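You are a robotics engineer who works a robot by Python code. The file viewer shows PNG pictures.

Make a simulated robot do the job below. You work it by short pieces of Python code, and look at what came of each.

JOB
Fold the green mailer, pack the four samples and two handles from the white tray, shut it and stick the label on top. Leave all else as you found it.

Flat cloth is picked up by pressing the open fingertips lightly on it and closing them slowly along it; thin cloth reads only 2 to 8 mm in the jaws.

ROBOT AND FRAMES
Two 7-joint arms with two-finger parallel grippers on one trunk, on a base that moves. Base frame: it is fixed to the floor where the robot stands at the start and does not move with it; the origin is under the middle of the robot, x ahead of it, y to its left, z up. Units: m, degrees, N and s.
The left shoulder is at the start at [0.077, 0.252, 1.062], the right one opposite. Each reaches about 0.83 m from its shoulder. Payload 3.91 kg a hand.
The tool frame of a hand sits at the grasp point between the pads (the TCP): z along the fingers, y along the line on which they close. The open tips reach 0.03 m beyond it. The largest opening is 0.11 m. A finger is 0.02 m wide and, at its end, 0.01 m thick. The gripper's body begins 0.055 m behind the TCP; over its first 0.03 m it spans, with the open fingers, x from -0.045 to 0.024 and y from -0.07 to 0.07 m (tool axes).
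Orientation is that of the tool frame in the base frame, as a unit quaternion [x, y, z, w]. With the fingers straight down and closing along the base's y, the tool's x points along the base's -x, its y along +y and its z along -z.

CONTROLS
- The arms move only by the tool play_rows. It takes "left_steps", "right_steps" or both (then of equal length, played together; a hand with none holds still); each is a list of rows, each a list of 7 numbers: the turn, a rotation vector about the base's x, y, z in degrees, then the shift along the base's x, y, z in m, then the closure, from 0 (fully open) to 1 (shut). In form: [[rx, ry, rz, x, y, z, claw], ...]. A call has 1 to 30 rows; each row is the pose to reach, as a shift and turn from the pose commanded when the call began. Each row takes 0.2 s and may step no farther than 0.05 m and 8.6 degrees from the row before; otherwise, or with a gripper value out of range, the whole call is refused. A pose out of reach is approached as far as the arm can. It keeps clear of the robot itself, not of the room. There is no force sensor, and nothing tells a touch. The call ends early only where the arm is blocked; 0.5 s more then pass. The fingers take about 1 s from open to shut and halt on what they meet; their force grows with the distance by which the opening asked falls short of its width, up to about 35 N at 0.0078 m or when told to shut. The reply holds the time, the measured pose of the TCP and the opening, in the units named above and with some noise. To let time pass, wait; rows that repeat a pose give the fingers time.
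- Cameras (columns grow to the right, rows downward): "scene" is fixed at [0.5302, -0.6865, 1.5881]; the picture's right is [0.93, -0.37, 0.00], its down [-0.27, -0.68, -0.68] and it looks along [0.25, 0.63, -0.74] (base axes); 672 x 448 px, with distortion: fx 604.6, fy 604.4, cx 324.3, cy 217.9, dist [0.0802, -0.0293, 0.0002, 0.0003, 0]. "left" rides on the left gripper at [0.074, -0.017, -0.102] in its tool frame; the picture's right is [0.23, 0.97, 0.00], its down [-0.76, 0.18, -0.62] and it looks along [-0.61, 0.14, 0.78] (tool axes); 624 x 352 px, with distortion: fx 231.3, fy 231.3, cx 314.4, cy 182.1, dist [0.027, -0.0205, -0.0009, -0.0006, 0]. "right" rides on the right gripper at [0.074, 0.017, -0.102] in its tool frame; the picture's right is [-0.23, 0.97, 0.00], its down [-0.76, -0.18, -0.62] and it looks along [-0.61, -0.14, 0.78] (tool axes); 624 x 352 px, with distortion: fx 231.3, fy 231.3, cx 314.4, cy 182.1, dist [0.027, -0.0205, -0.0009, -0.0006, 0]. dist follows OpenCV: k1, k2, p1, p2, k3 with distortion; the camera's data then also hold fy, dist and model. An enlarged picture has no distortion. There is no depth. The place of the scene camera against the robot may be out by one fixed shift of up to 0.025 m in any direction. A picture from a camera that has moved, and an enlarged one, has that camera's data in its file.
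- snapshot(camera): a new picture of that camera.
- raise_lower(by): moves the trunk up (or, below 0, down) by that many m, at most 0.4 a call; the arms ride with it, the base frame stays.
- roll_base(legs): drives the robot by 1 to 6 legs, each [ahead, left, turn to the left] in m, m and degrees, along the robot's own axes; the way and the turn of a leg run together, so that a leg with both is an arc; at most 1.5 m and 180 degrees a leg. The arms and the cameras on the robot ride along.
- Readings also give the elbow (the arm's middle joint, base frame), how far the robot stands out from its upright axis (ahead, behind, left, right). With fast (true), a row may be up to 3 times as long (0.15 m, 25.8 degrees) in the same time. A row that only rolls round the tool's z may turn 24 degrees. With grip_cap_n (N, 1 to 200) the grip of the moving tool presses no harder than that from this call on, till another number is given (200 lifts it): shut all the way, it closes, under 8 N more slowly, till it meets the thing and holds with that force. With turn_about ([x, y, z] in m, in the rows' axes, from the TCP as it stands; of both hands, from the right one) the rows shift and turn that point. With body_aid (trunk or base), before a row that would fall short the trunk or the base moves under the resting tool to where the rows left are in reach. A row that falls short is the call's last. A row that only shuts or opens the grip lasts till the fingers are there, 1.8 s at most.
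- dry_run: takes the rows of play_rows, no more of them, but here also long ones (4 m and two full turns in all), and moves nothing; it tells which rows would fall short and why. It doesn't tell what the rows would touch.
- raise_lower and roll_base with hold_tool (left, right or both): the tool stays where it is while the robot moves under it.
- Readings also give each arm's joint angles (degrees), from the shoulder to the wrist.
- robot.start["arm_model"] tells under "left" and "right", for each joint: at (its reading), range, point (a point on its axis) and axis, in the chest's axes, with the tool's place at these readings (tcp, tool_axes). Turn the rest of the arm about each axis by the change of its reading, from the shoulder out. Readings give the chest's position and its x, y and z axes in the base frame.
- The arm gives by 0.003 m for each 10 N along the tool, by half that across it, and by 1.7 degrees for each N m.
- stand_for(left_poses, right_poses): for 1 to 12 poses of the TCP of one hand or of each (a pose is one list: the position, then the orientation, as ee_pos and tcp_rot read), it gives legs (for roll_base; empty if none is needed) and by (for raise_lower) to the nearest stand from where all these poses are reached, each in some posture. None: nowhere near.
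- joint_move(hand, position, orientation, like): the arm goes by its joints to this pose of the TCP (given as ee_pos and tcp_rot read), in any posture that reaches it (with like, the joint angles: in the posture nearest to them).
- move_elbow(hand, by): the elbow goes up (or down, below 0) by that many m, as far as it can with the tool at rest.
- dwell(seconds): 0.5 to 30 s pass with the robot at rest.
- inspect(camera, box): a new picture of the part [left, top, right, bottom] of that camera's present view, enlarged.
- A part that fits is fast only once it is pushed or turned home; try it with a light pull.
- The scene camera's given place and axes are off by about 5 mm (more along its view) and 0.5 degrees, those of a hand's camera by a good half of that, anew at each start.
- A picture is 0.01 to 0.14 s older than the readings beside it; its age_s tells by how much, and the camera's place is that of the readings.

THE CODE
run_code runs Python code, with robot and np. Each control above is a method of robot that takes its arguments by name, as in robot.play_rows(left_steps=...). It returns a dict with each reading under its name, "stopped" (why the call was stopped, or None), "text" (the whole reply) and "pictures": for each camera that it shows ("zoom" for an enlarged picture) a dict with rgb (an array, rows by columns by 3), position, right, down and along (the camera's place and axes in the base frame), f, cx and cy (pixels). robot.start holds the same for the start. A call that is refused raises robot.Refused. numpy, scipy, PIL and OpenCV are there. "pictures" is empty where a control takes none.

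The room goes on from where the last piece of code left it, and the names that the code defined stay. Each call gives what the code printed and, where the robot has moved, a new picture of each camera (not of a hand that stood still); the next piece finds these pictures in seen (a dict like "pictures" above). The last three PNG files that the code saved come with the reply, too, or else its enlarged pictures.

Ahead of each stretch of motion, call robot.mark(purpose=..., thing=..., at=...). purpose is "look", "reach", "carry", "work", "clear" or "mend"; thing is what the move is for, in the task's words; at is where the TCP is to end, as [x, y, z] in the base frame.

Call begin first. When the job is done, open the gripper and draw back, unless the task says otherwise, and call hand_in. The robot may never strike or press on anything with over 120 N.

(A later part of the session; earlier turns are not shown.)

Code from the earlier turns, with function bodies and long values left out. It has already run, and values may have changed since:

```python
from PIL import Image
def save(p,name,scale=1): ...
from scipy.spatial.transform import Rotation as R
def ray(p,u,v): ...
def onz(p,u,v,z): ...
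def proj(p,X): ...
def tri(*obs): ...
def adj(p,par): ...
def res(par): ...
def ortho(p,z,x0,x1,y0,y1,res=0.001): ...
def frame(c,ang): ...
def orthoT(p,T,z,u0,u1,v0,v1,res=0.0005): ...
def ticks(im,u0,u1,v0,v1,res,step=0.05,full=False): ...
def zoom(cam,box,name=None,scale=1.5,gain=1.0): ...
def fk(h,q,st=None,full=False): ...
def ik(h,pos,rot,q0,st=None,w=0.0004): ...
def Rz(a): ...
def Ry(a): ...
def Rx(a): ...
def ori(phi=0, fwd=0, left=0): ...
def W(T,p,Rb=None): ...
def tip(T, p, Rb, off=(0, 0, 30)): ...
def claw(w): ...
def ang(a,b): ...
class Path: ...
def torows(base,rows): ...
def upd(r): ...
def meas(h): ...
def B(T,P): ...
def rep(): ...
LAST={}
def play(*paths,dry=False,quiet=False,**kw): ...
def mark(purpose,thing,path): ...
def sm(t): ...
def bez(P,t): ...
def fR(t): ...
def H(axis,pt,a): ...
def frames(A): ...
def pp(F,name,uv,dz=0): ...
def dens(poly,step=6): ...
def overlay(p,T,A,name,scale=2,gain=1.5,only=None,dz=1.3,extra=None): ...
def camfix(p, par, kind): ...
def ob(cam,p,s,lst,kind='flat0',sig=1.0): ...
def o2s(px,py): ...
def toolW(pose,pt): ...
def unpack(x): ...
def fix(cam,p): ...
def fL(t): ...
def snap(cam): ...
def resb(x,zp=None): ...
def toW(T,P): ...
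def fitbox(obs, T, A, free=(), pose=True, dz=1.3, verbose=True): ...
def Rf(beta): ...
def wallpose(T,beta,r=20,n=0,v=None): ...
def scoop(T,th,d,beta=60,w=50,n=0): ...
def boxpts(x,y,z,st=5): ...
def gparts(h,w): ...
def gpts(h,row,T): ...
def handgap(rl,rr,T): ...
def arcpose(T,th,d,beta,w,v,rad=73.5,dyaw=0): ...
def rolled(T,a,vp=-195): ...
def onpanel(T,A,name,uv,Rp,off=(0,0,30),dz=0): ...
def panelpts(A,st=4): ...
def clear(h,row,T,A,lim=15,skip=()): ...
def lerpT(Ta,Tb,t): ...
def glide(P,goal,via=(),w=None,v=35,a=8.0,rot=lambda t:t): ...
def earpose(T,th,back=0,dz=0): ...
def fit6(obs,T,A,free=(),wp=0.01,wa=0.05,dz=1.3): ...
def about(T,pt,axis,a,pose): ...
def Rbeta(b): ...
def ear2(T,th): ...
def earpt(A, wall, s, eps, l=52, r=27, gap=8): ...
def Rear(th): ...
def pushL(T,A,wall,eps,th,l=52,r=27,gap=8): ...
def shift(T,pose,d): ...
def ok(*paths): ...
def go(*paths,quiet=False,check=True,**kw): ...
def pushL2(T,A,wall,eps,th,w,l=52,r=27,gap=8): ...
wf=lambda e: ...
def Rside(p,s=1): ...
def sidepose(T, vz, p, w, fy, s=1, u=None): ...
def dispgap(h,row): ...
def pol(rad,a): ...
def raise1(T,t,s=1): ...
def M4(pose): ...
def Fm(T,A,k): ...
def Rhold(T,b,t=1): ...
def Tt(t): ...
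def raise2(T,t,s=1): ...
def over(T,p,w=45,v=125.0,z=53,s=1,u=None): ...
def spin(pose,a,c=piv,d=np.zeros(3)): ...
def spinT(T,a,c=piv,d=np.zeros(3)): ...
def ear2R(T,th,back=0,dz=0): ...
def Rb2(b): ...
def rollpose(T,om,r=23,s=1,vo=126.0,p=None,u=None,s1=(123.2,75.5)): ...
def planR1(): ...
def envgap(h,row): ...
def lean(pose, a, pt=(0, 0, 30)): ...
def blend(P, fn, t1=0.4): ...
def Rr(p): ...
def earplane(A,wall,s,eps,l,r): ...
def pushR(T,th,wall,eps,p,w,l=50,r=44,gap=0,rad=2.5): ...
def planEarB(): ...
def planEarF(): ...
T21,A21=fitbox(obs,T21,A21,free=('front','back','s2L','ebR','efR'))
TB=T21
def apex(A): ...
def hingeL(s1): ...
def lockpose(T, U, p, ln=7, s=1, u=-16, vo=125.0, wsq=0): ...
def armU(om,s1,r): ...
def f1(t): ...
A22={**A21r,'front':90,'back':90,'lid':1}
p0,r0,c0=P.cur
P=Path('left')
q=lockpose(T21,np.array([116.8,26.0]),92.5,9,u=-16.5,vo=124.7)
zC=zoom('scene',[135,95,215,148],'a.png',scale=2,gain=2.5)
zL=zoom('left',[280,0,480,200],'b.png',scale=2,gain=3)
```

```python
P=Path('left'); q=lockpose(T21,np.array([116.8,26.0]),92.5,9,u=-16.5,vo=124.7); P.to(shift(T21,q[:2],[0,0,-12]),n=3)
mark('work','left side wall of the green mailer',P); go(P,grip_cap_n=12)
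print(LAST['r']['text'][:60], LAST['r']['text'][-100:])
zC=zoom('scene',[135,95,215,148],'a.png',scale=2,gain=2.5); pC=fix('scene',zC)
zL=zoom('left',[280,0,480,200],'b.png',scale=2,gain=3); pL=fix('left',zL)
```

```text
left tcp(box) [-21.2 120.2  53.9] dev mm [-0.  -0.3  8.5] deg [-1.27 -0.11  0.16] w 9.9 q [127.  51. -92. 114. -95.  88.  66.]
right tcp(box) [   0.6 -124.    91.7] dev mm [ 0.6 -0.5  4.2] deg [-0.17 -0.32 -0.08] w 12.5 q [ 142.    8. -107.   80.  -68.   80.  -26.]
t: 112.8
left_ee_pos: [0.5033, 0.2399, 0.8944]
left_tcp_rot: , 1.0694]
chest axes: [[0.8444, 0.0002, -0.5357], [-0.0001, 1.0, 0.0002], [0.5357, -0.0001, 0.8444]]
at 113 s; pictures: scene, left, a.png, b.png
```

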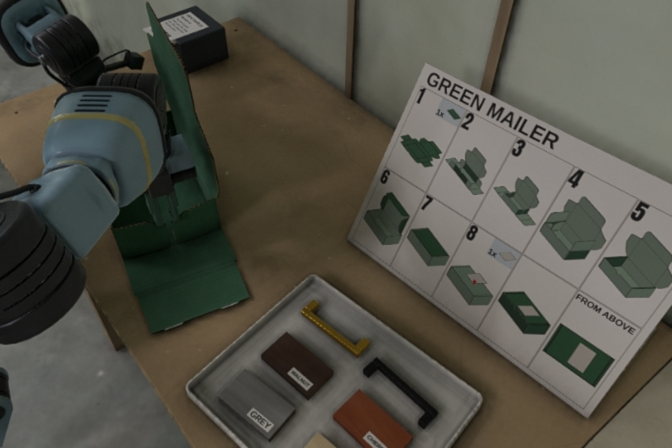

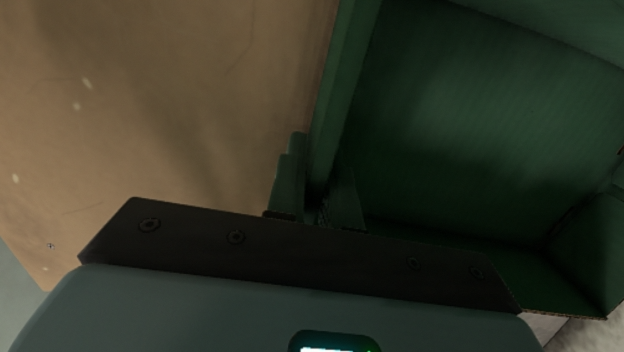

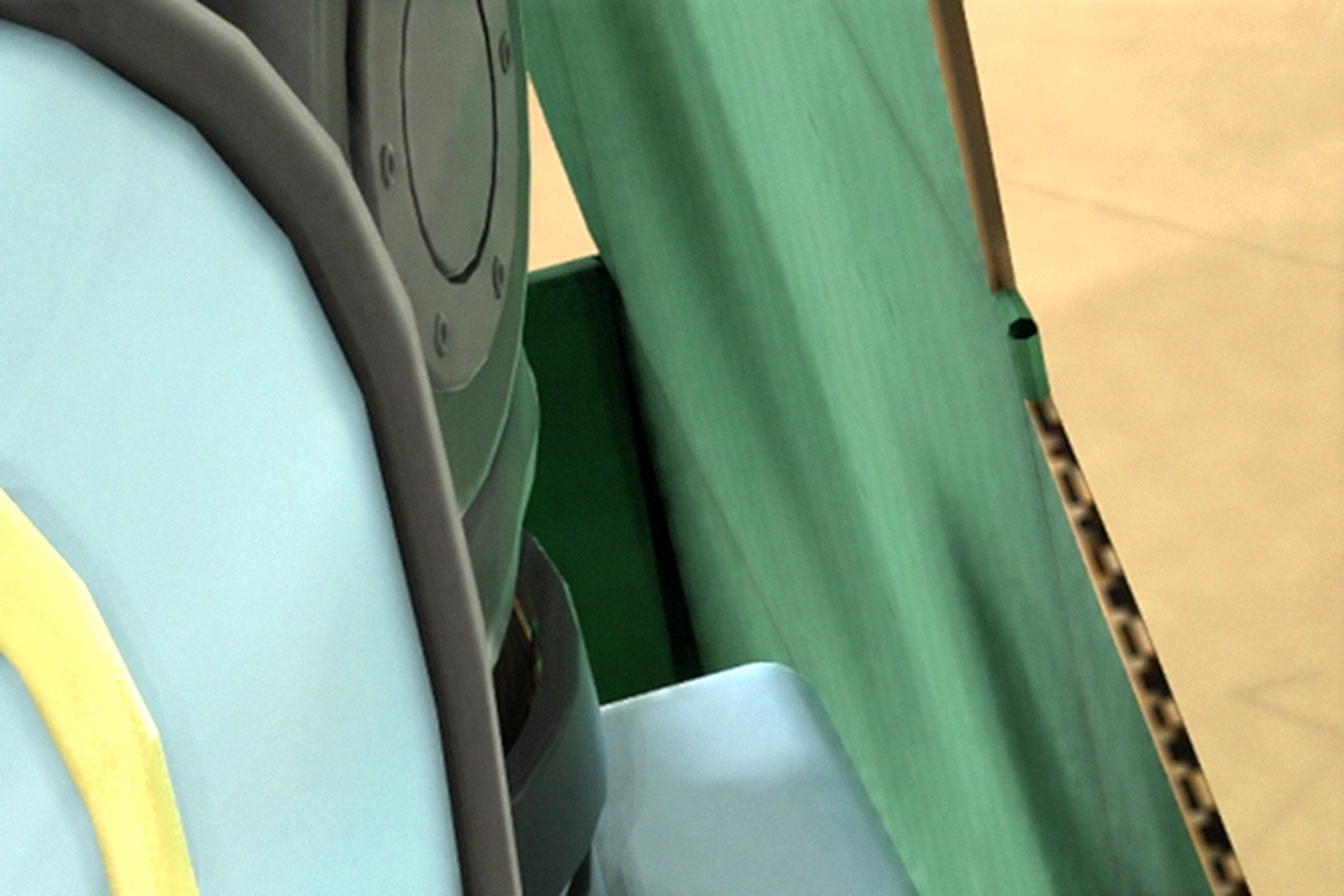

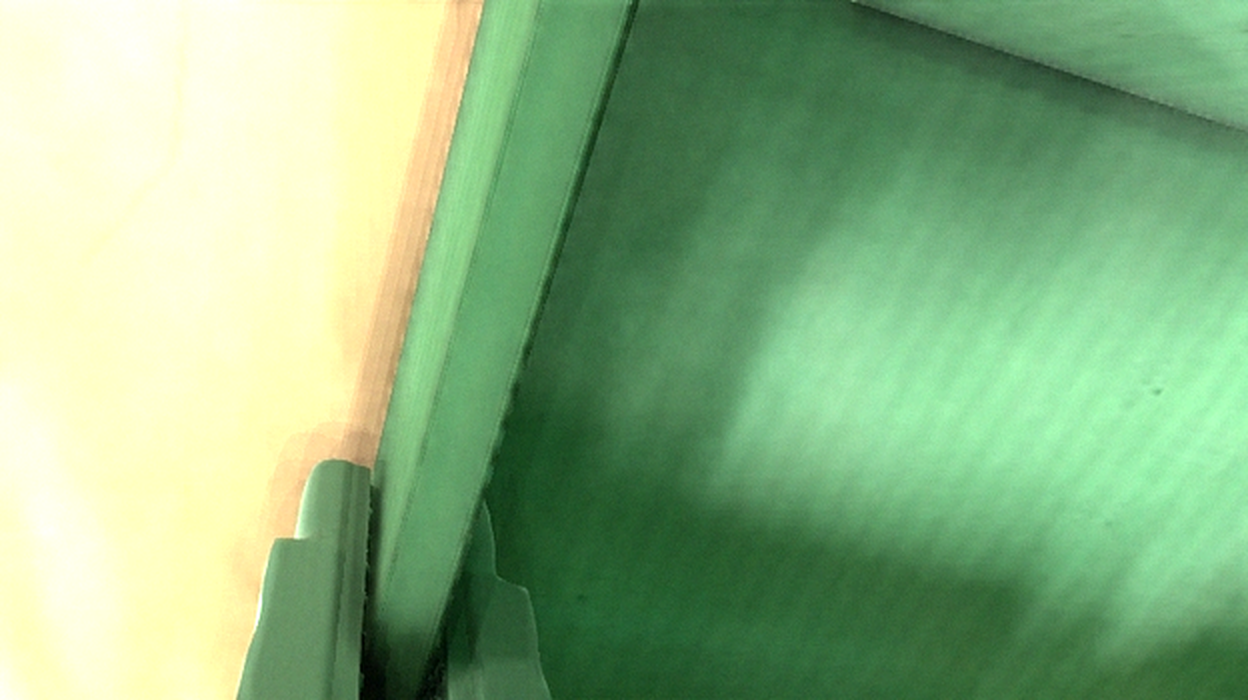

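```python
PL=Path('left'); q=lockpose(T21,np.array([116.8,20.0]),92.5,9,u=-16.5,vo=124.7); PL.to(shift(T21,q[:2],[0,0,-3]),n=1); PL.wait(1)
mark('work','left side wall of the green mailer',PL); go(PL,grip_cap_n=200,quiet=True)
PR=Path('right'); glide(PR,W(T21,[0,-250,140],Rr(50)),via=[W(T21,[0,-125,150])],w=30,v=40)
for r in PR.rows: print(B(T21,r[0]).round(0),clear('right',r,T21,A22,14),envgap('right',r))
mark('clear','right ears of the green mailer',PR); go(PR)
zC=zoom('scene',[70,100,205,190],'a.png',scale=2,gain=3); pC=fix('scene',zC)
zD=zoom('scene',[80,135,190,180],'b.png',scale=2,gain=4); pD=fix('scene',zD)
overlay(pC,T21,{**A22,'s1L':90,'s2L':90},'c.png',gain=3,only=('base','s2L','front'),dz=-1.3)
```

```text
[  -0. -128.  107.] {'fing/efR': 12.4, 'fing/ebR': 12.5} {'tray': 207, 'card': 236, 'table': np.float64(75.8)}
[   0. -139.  122.] {} {'tray': 200, 'card': 234, 'table': np.float64(90.2)}
[   0. -158.  133.] {} {'tray': 187, 'card': 231, 'table': np.float64(100.9)}
[   0. -183.  139.] {} {'tray': 169, 'card': 230, 'table': np.float64(107.8)}
[   0. -216.  141.] {} {'tray': 147, 'card': 233, 'table': np.float64(110.9)}
[  -0. -250.  140.] {} {'tray': 127, 'card': 238, 'table': np.float64(110.6)}
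left tcp(box) [-21.3 120.5  53.5] dev mm [-0.1 -0.1  5.1] deg [-1.94 -0.08 -0.12] w 8.7 q [126.  52. -92. 114. -96.  87.  66.]
right tcp(box) [   0.3 -250.   139.5] dev mm [ 0.3 -0.  -0.5] deg [-0.13 -0.05 -0.16] w 32.5 q [129.  45. -90.  94. -56.  66. -48.]
at 115 s; pictures: scene, right, a.png, b.png, c.png
```

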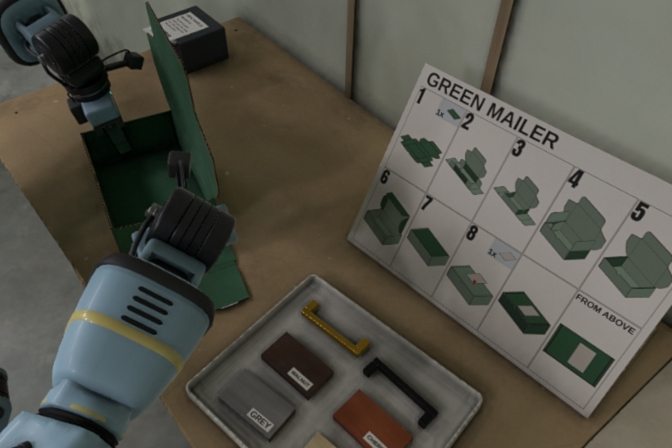

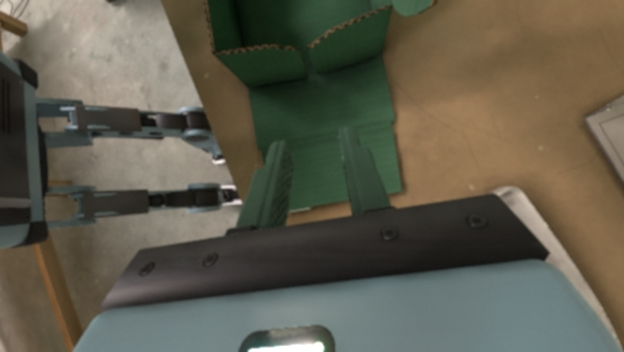

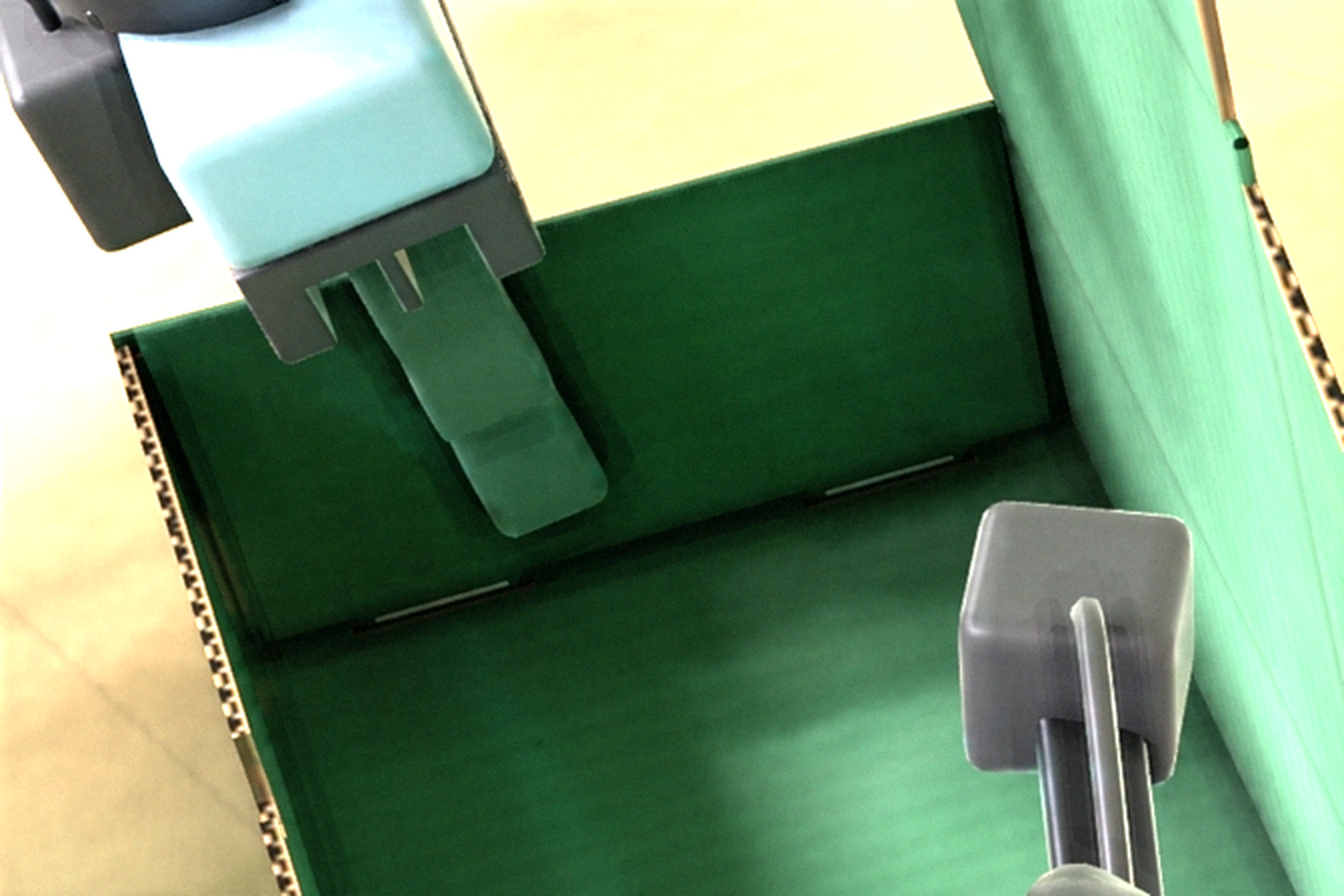

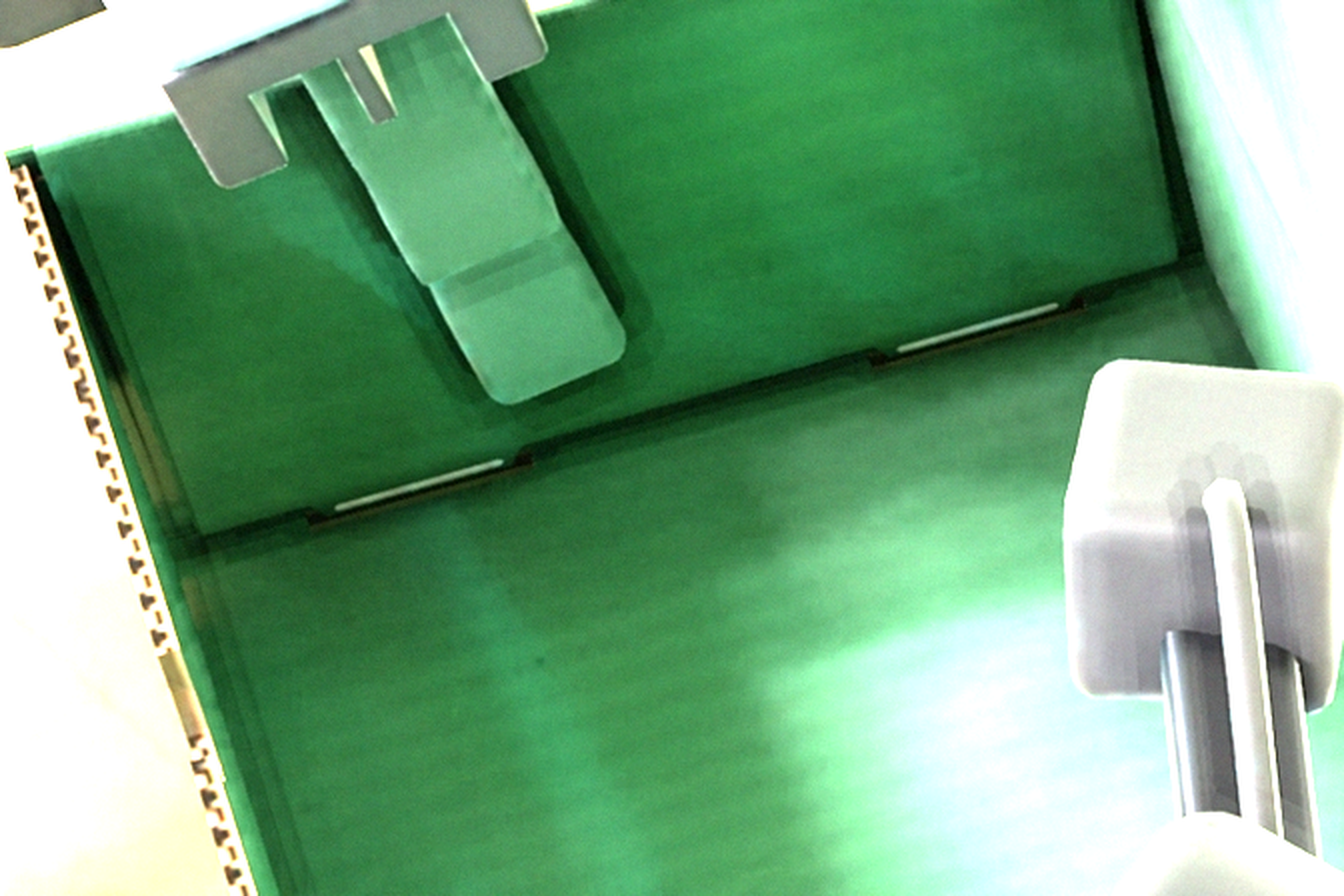

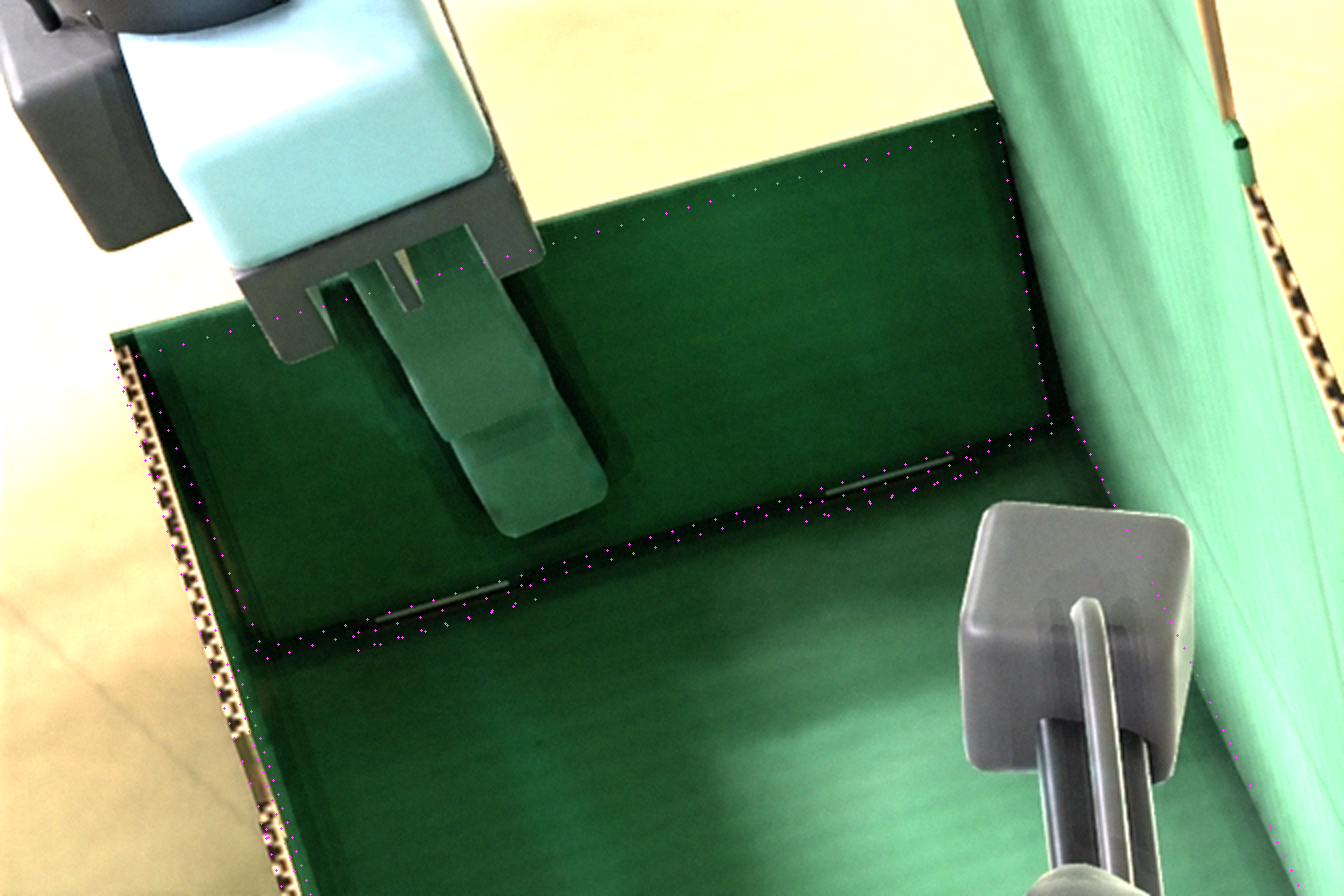

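```python
def stack(cam,box,n=6):
    zs=[zoom(cam,box) for _ in range(n)]; im=np.mean([z['rgb'].astype(float) for z in zs],0); return im,fix(cam,zs[0])
im,pD=stack('scene',[80,135,192,180],8)
g=np.clip((im/im[200:300,100:550].max())**0.7*330,0,255).astype(np.uint8)
Image.fromarray(g[215:290,135:290]).resize((1395,675),Image.BICUBIC).save('a.png')
Image.fromarray(g[135:210,410:565]).resize((1395,675),Image.BICUBIC).save('b.png')
F=frames({**A22,'s1L':62,'s2L':118})
for nm,k,uv,dz in[('slot in','base',(25.5,115.5),1.35),('slot out','base',(25.5,119.8),1.35),('tab tip','s2L',(29,279),-1.35),('shoulder','s2L',(27,275.3),-1.35)]:
    q=proj(pD,toW(T21,pp(F,k,uv,dz)))[0]; print(nm,((q-[410,135]+.5)*9).round(0))
```

```text
slot in [156. 464.]
slot out [124. 389.]
tab tip [248. 412.]
shoulder [167. 346.]
at 115 s; pictures: a.png, b.png
```

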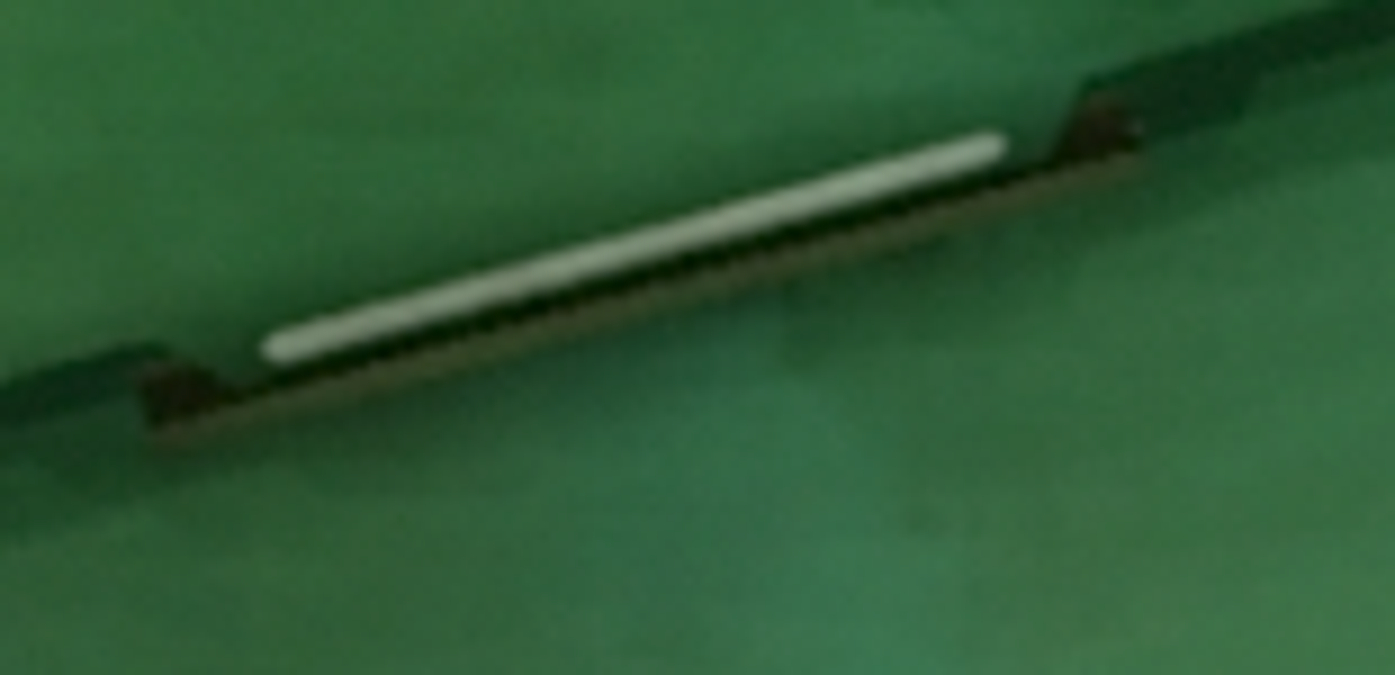

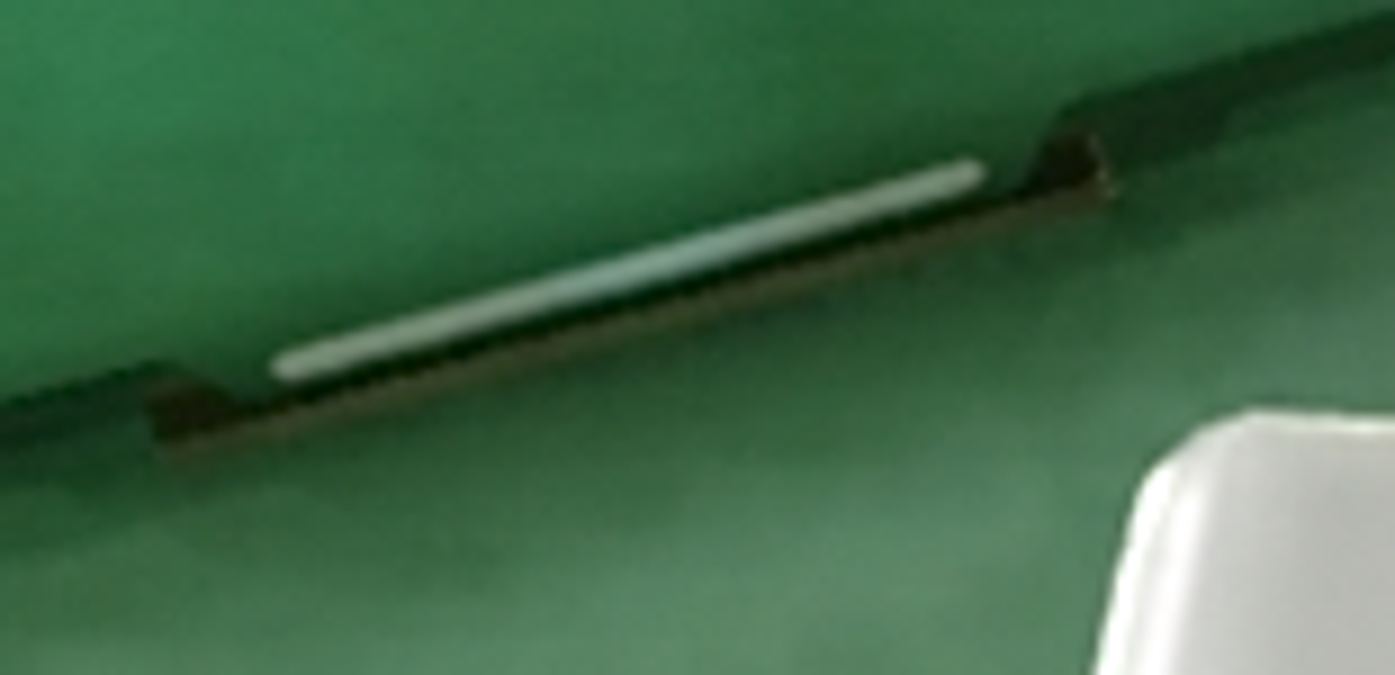

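```python
print([ (j['range']) for j in robot.start['arm_model']['left']['joints']] if 'joints' in robot.start['arm_model']['left'] else robot.start['arm_model']['left'].keys())
def rock(T,dl,d=52.5,s=1,u=-16.5,ln=9,extra=3.0,pre=3.0,C=(124.6,76.0),th=8.2):
    a=np.radians(dl); w=(th+d*np.sin(a))/np.cos(a); U=np.array(C)+d*np.array([np.sin(a),-np.cos(a)])-w*np.array([np.cos(a),np.sin(a)])
    q=lean(sidepose(T,U,90+dl,w,w/2,s,u),ln); ax=T[:3,0]*s
    return q[0]-T[:3,2]*pre/1000,R.from_rotvec(ax*np.radians(extra)).as_matrix()@q[1],w
print(B(T21,rock(T21,0.6,pre=0)[0]),B(T21,meas('left')[0]))
P=Path('left')
for dl in (4.5,8.5,12.5):
    q=rock(T21,dl,pre=5); P.add(q[0],q[1],claw(q[2]-8.5)); print(B(T21,q[0]).round(1),round(q[2],1),clear('left',P.rows[-1],T21,A22,20,skip=[('fing',k) for k in('s2L','s1L','sideL','efL','ebL')]))
mark('work','tabs of the left side wall',P); go(P)
print(LAST['r']['text'][:40], LAST['r']['text'][-100:])
zD=zoom('scene',[80,135,192,180],'b.png',scale=2,gain=4); pD=fix('scene',zD)
zC=zoom('scene',[70,100,205,190],'a.png',scale=2,gain=3); pC=fix('scene',zC)
```

```text
dict_keys(['at', 'range', 'point', 'axis', 'slides', 'tcp', 'tool_axes'])
[-21.193  120.4646  53.0861] [-21.2794 120.5306  53.5   ]
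[-21.2 120.2  47.7] 12.4 {'fing/base': 13.8, 'body/s1L': 18.8, 'body/s2L': 18.8, 'cam/lid': 16.5, 'cam/wingL': 16.4}
[-21.2 120.   47.2] 16.1 {'fing/base': 12.4, 'body/s1L': 18.4, 'body/s2L': 18.4, 'cam/lid': 16.4, 'cam/wingL': 16.4}
[-21.2 119.8  46.5] 20.0 {'fing/base': 10.8, 'body/s1L': 18.4, 'body/s2L': 18.4, 'cam/lid': 16.4, 'cam/wingL': 16.4}
left tcp(box) [-22.1 119.4  51. ] dev mm [-1.  -0.4  4.5] deg [-3.33 -0.14  0.22] w 18.8 q [ 128.   46.  -96.  113. -100.   96.   70.]
right tcp(box) [   0.3 -249.8  139.9] dev mm [ 0.3  0.2 -0.1] deg [-0.13 -0.11 -0.  ] w 30.4 q [129.  45. -90.  94. -56.  66. -48.]
t: 116.7
left_ee_pos: [0.5024, 0.239, 0. 004, 1.0748]
chest axes: [[0.8473, -0.0001, -0.5311], [0.0, 1.0, -0.0001], [0.5311, 0.0001, 0.8473]]
at 117 s; pictures: scene, left, b.png, a.png
```

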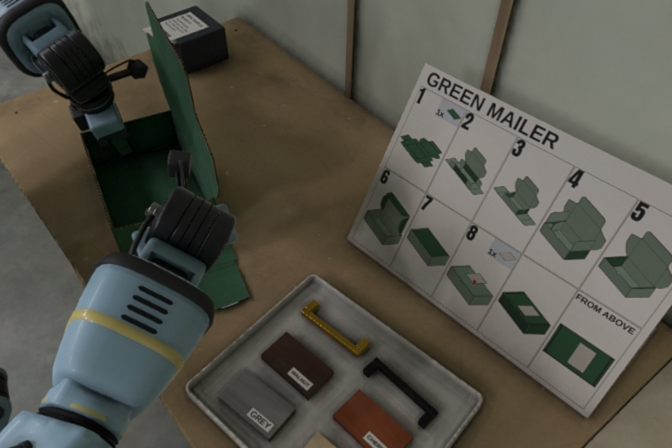

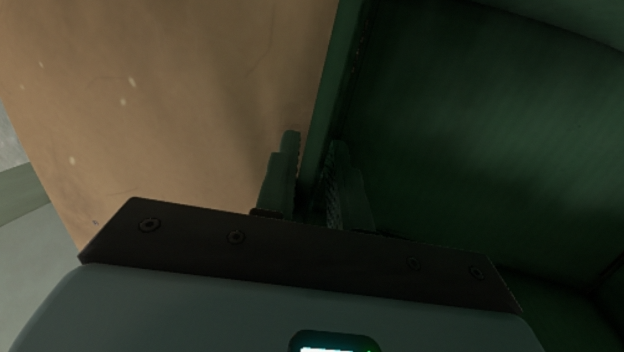

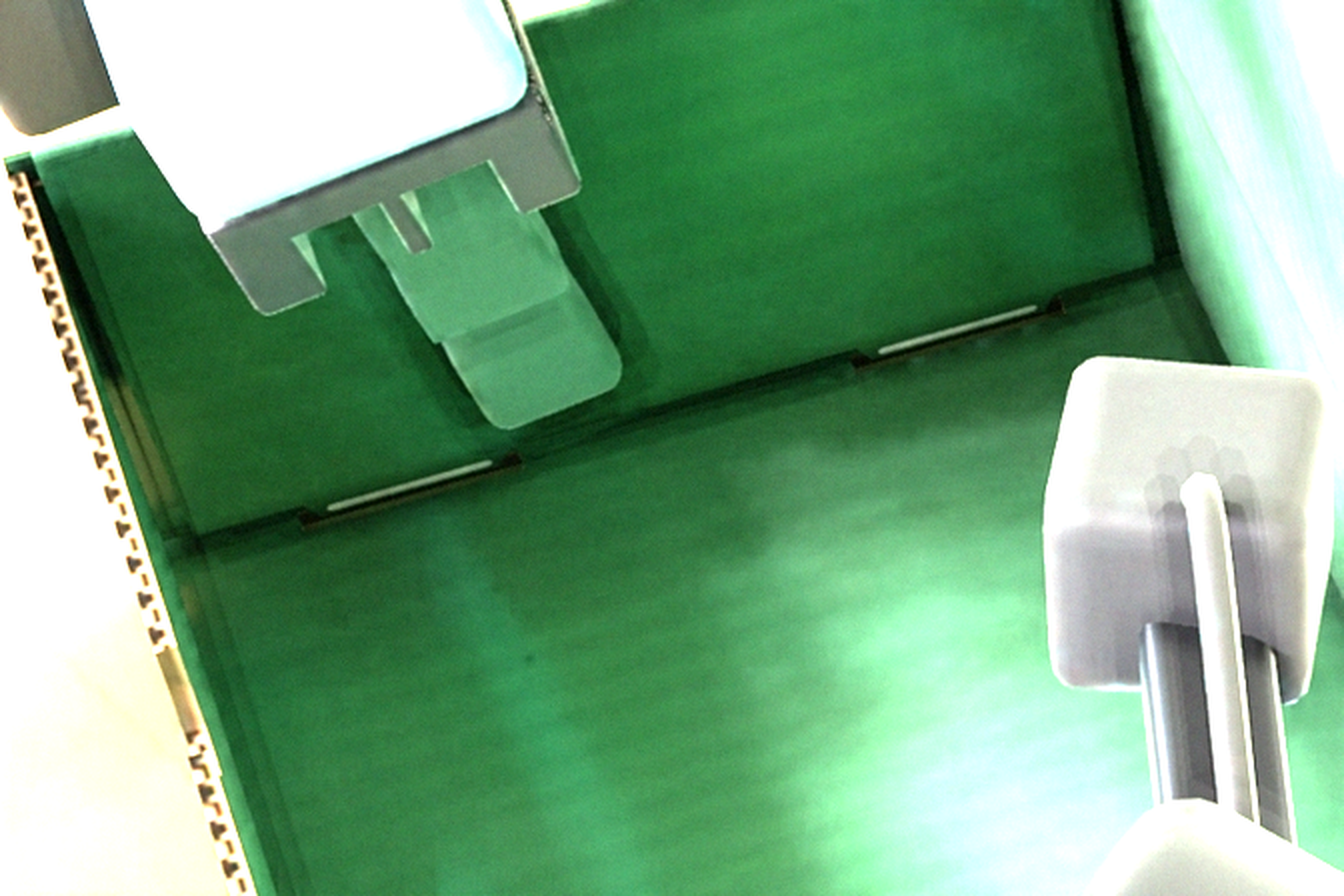

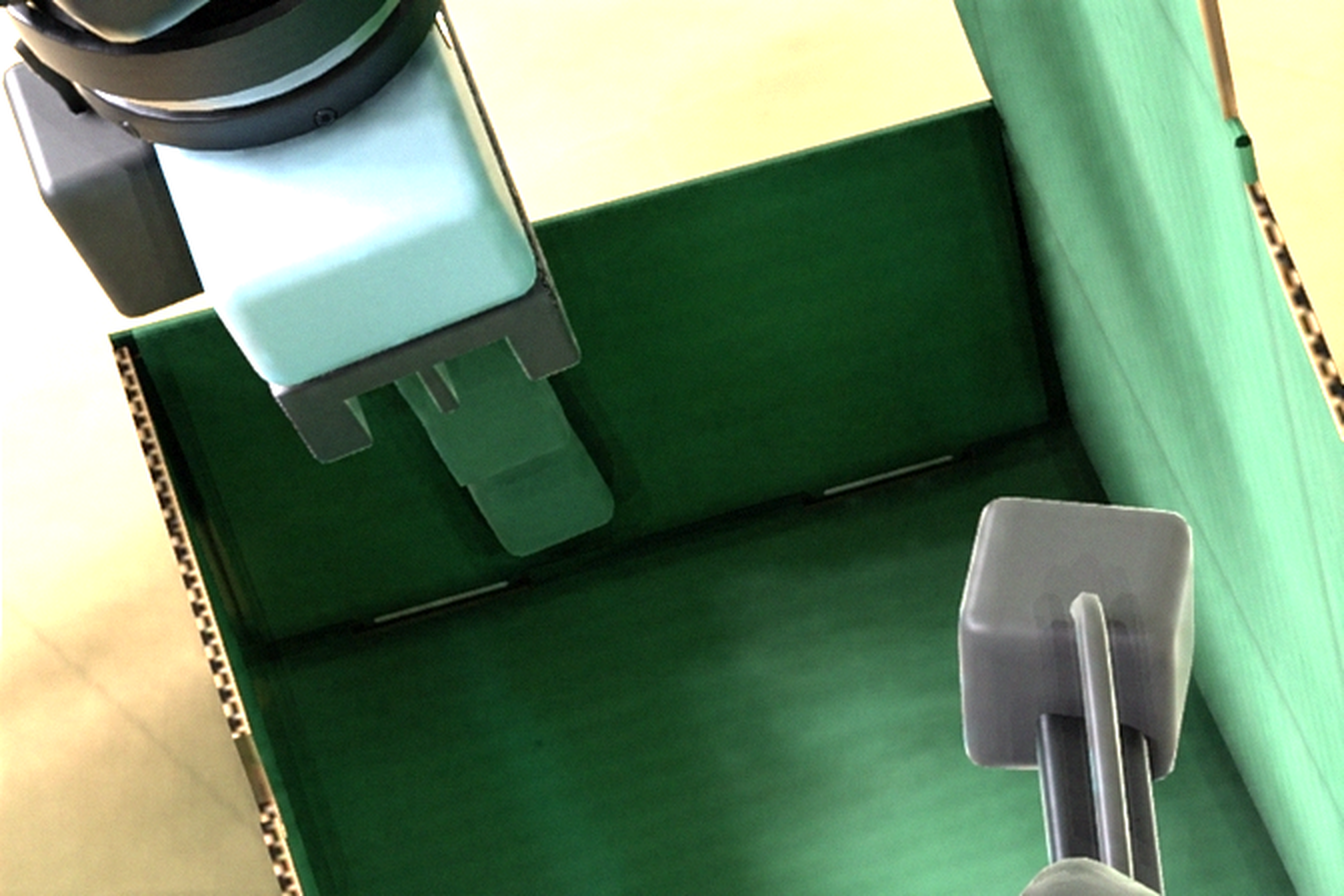

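```python
print(LAST['r']['text'])
pl=fix('left',snap('left')); print(B(T21,pl['position']), proj(pl,W(T21,[42,116,3])[None]))
im,pE=stack('left',[315,25,419,85],8)
g=np.clip((im/np.percentile(im,99))**0.7*300,0,255).astype(np.uint8)
Image.fromarray(g).resize((1248,704),Image.BICUBIC).save('a.png')
F=frames({**A22,'s1L':62,'s2L':118})
for nm,k,uv,dz in[('slot in','base',(42,115.5),1.35),('slot out','base',(42,119.8),1.35),('tab tip','s2L',(42,279),-1.35),('top','s2L',(42,203.5),-1.35)]:
    q=proj(pE,toW(T21,pp(F,k,uv,dz)))[0]; print(nm,((q+.5)*2).round(0))
```

```text
t: 116.7
left_ee_pos: [0.5024, 0.239, 0.8915]
left_tcp_rot: [0.991, 0.021, 0.076, -0.108]
left_grip_width: 0.0188
left_joint angles: [128.0, 45.7, -95.5, 113.4, -99.6, 95.5, 69.6]
left_elbow: [0.3303, 0.4682, 1.0876]
right_ee_pos: [0.5451, -0.1284, 0.9804]
right_tcp_rot: [0.646, 0.683, 0.235, -0.247]
right_grip_width: 0.0304
right_joint angles: [129.4, 44.7, -89.9, 94.5, -55.9, 66.1, -48.0]
right_elbow: [0.3328, -0.4645, 1.0952]
left joints allow a turn about the tool's z of: [240.0, -100.0]
trunk travel left (down, up): [-0.325, 0.189]
robot x, y, heading: [0.0003, -0.0007, 0.1]
stands out: [0.605, 0.311, 0.535, 0.532]
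chest position: [0.0595, 0.0004, 1.0748]
chest axes: [[0.8473, -0.0001, -0.5311], [0.0, 1.0, -0.0001], [0.5311, 0.0001, 0.8473]]
[ 36.1785 111.1957 165.6885] [[356.5039  52.6321]]
slot in [521. 328.]
slot out [441. 306.]
tab tip [496. 321.]
top [443. 188.]
at 117 s; pictures: a.png
```

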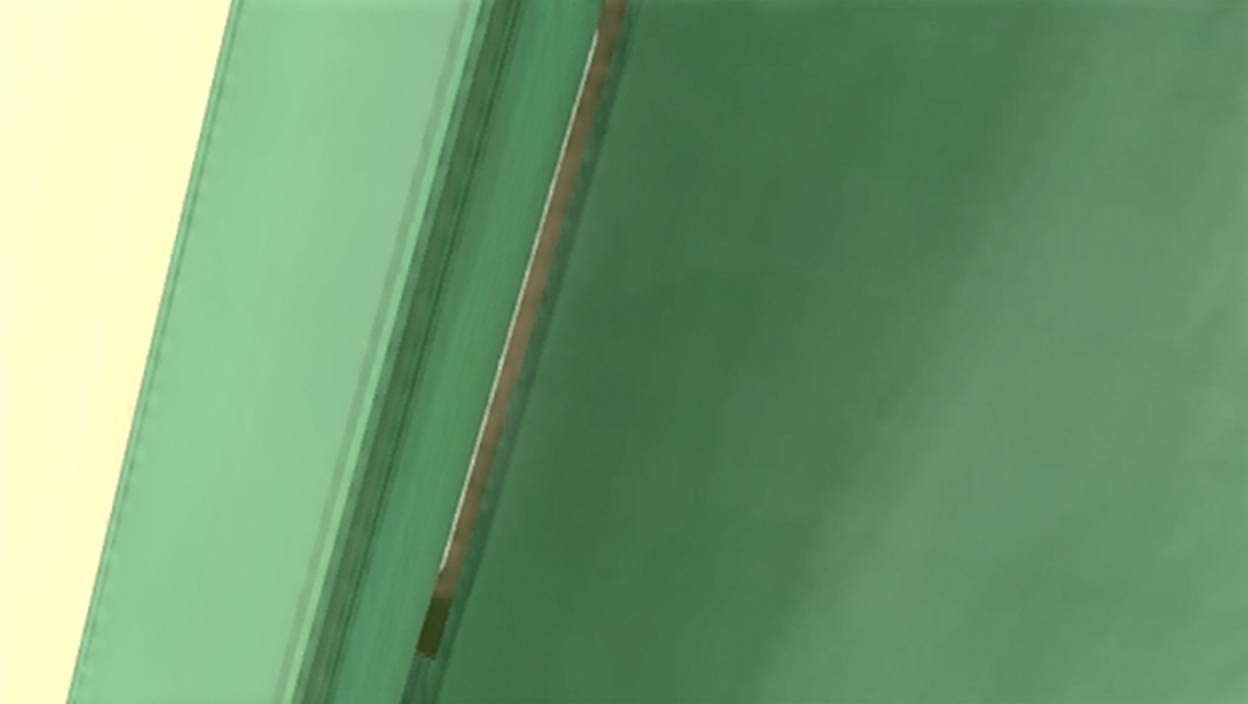

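```python
def tabview(name='a.png',u=42,h='left',s=1,n=4):
    pl=fix(h,snap(h)); c=proj(pl,W(TB,[u,s*116,3])[None])[0]
    im,pE=stack(h,[c[0]-52,max(0,c[1]-30),c[0]+52,max(0,c[1]-30)+60],n)
    g=np.clip((im/np.percentile(im,99))**0.7*300,0,255).astype(np.uint8); Image.fromarray(g).resize((1248,704),Image.BICUBIC).save(name)
_go=go
def go(*a,**k):
    r=_go(*a,**k); ex=[l for l in r['text'].split('\n') if l.split(':')[0] not in r]
    if ex: print('NOTE',ex)
    return r
P=Path('left'); q=rock(T21,9.5,pre=3,extra=1.2); P.to(q[:2],w=0,n=2)
mark('work','tabs of the left side wall',P); go(P,grip_cap_n=14)
tabview(); zD=zoom('scene',[80,135,192,180],'b.png',scale=2,gain=4)
```

```text
left tcp(box) [-20.9 120.1  49.6] dev mm [0.3 0.2 0.6] deg [-0.74 -0.18  0.38] w 17.4 q [127.  47. -95. 114. -99.  94.  69.]
right tcp(box) [   0.4 -249.9  139.8] dev mm [ 0.4  0.1 -0.2] deg [-0.13 -0.11 -0.  ] w 30.4 q [129.  45. -90.  94. -56.  66. -48.]
at 118 s; pictures: scene, a.png, b.png
```

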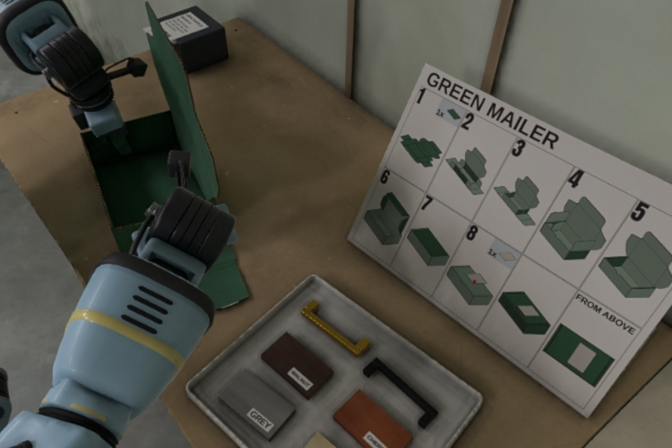

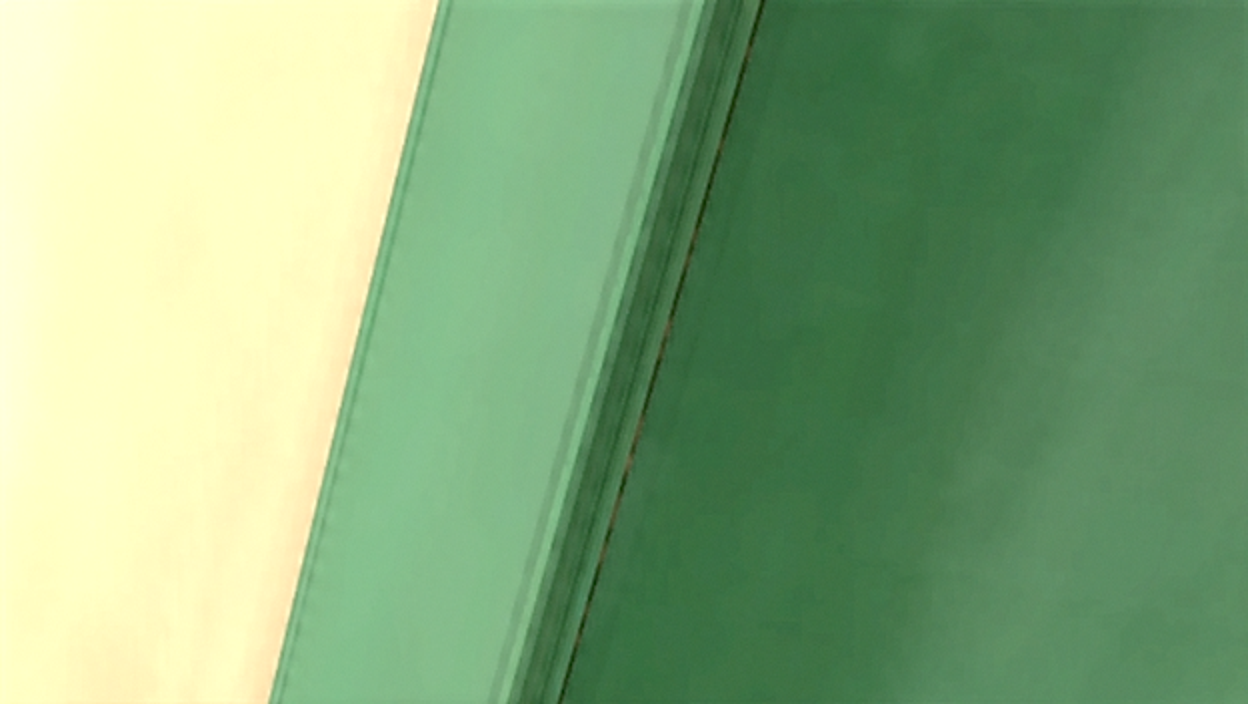

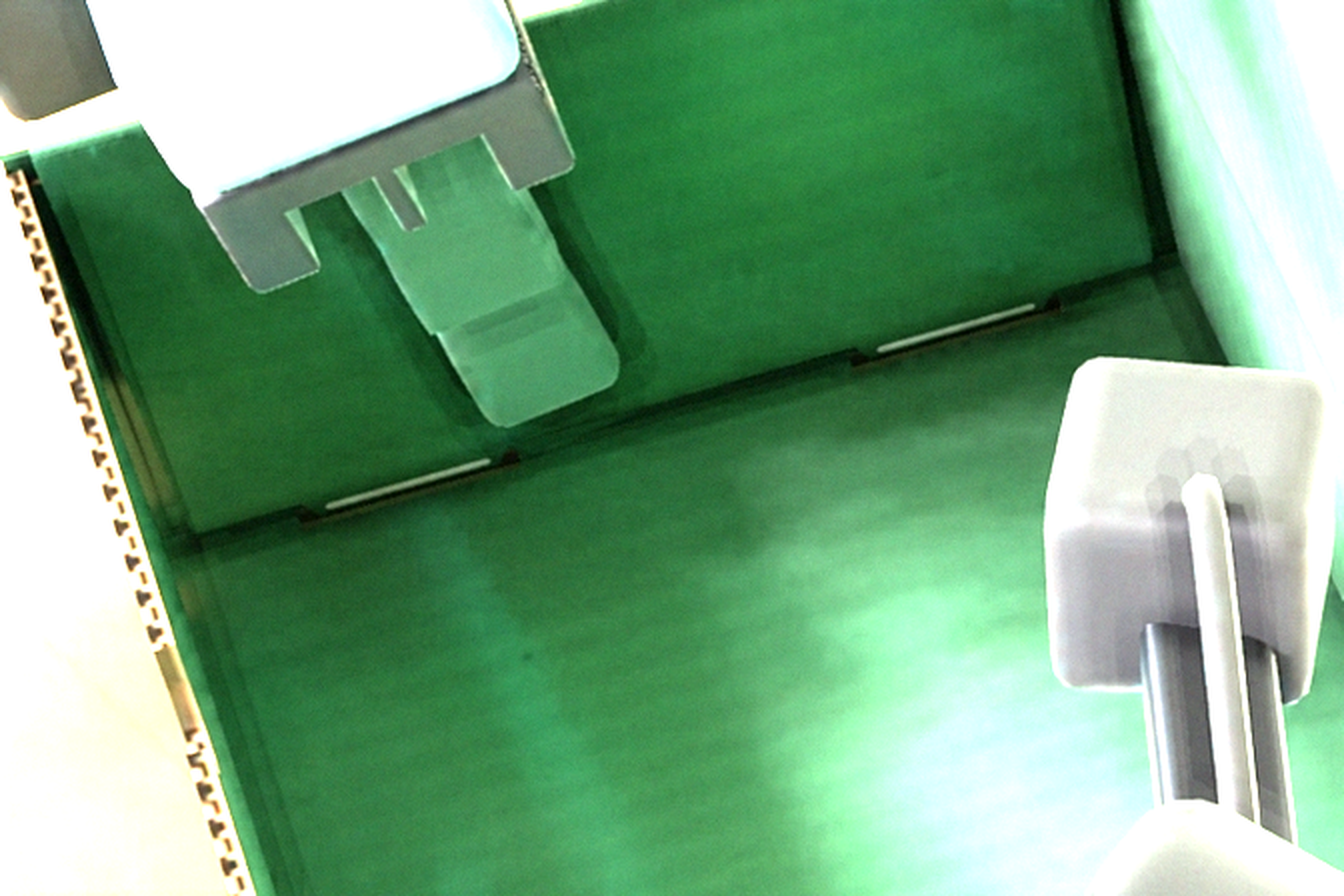

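```python
P=Path('left'); q=rock(T21,14,d=54,pre=4,extra=1.2); P.to(q[:2],w=0,n=2)
mark('work','tabs of the left side wall',P); go(P,grip_cap_n=12)
tabview(); zD=zoom('scene',[80,135,192,180],'b.png',scale=2,gain=4)
```

```text
left tcp(box) [-21.1 119.   50.2] dev mm [ 0.1 -0.8  4.5] deg [-1.53 -0.19  0.22] w 20.9 q [ 128.   45.  -96.  113. -100.   97.   70.]
right tcp(box) [   0.3 -250.1  139.7] dev mm [ 0.3 -0.1 -0.3] deg [-0.13 -0.11 -0.  ] w 30.4 q [129.  45. -90.  94. -56.  66. -48.]
at 119 s; pictures: scene, left, a.png, b.png
```

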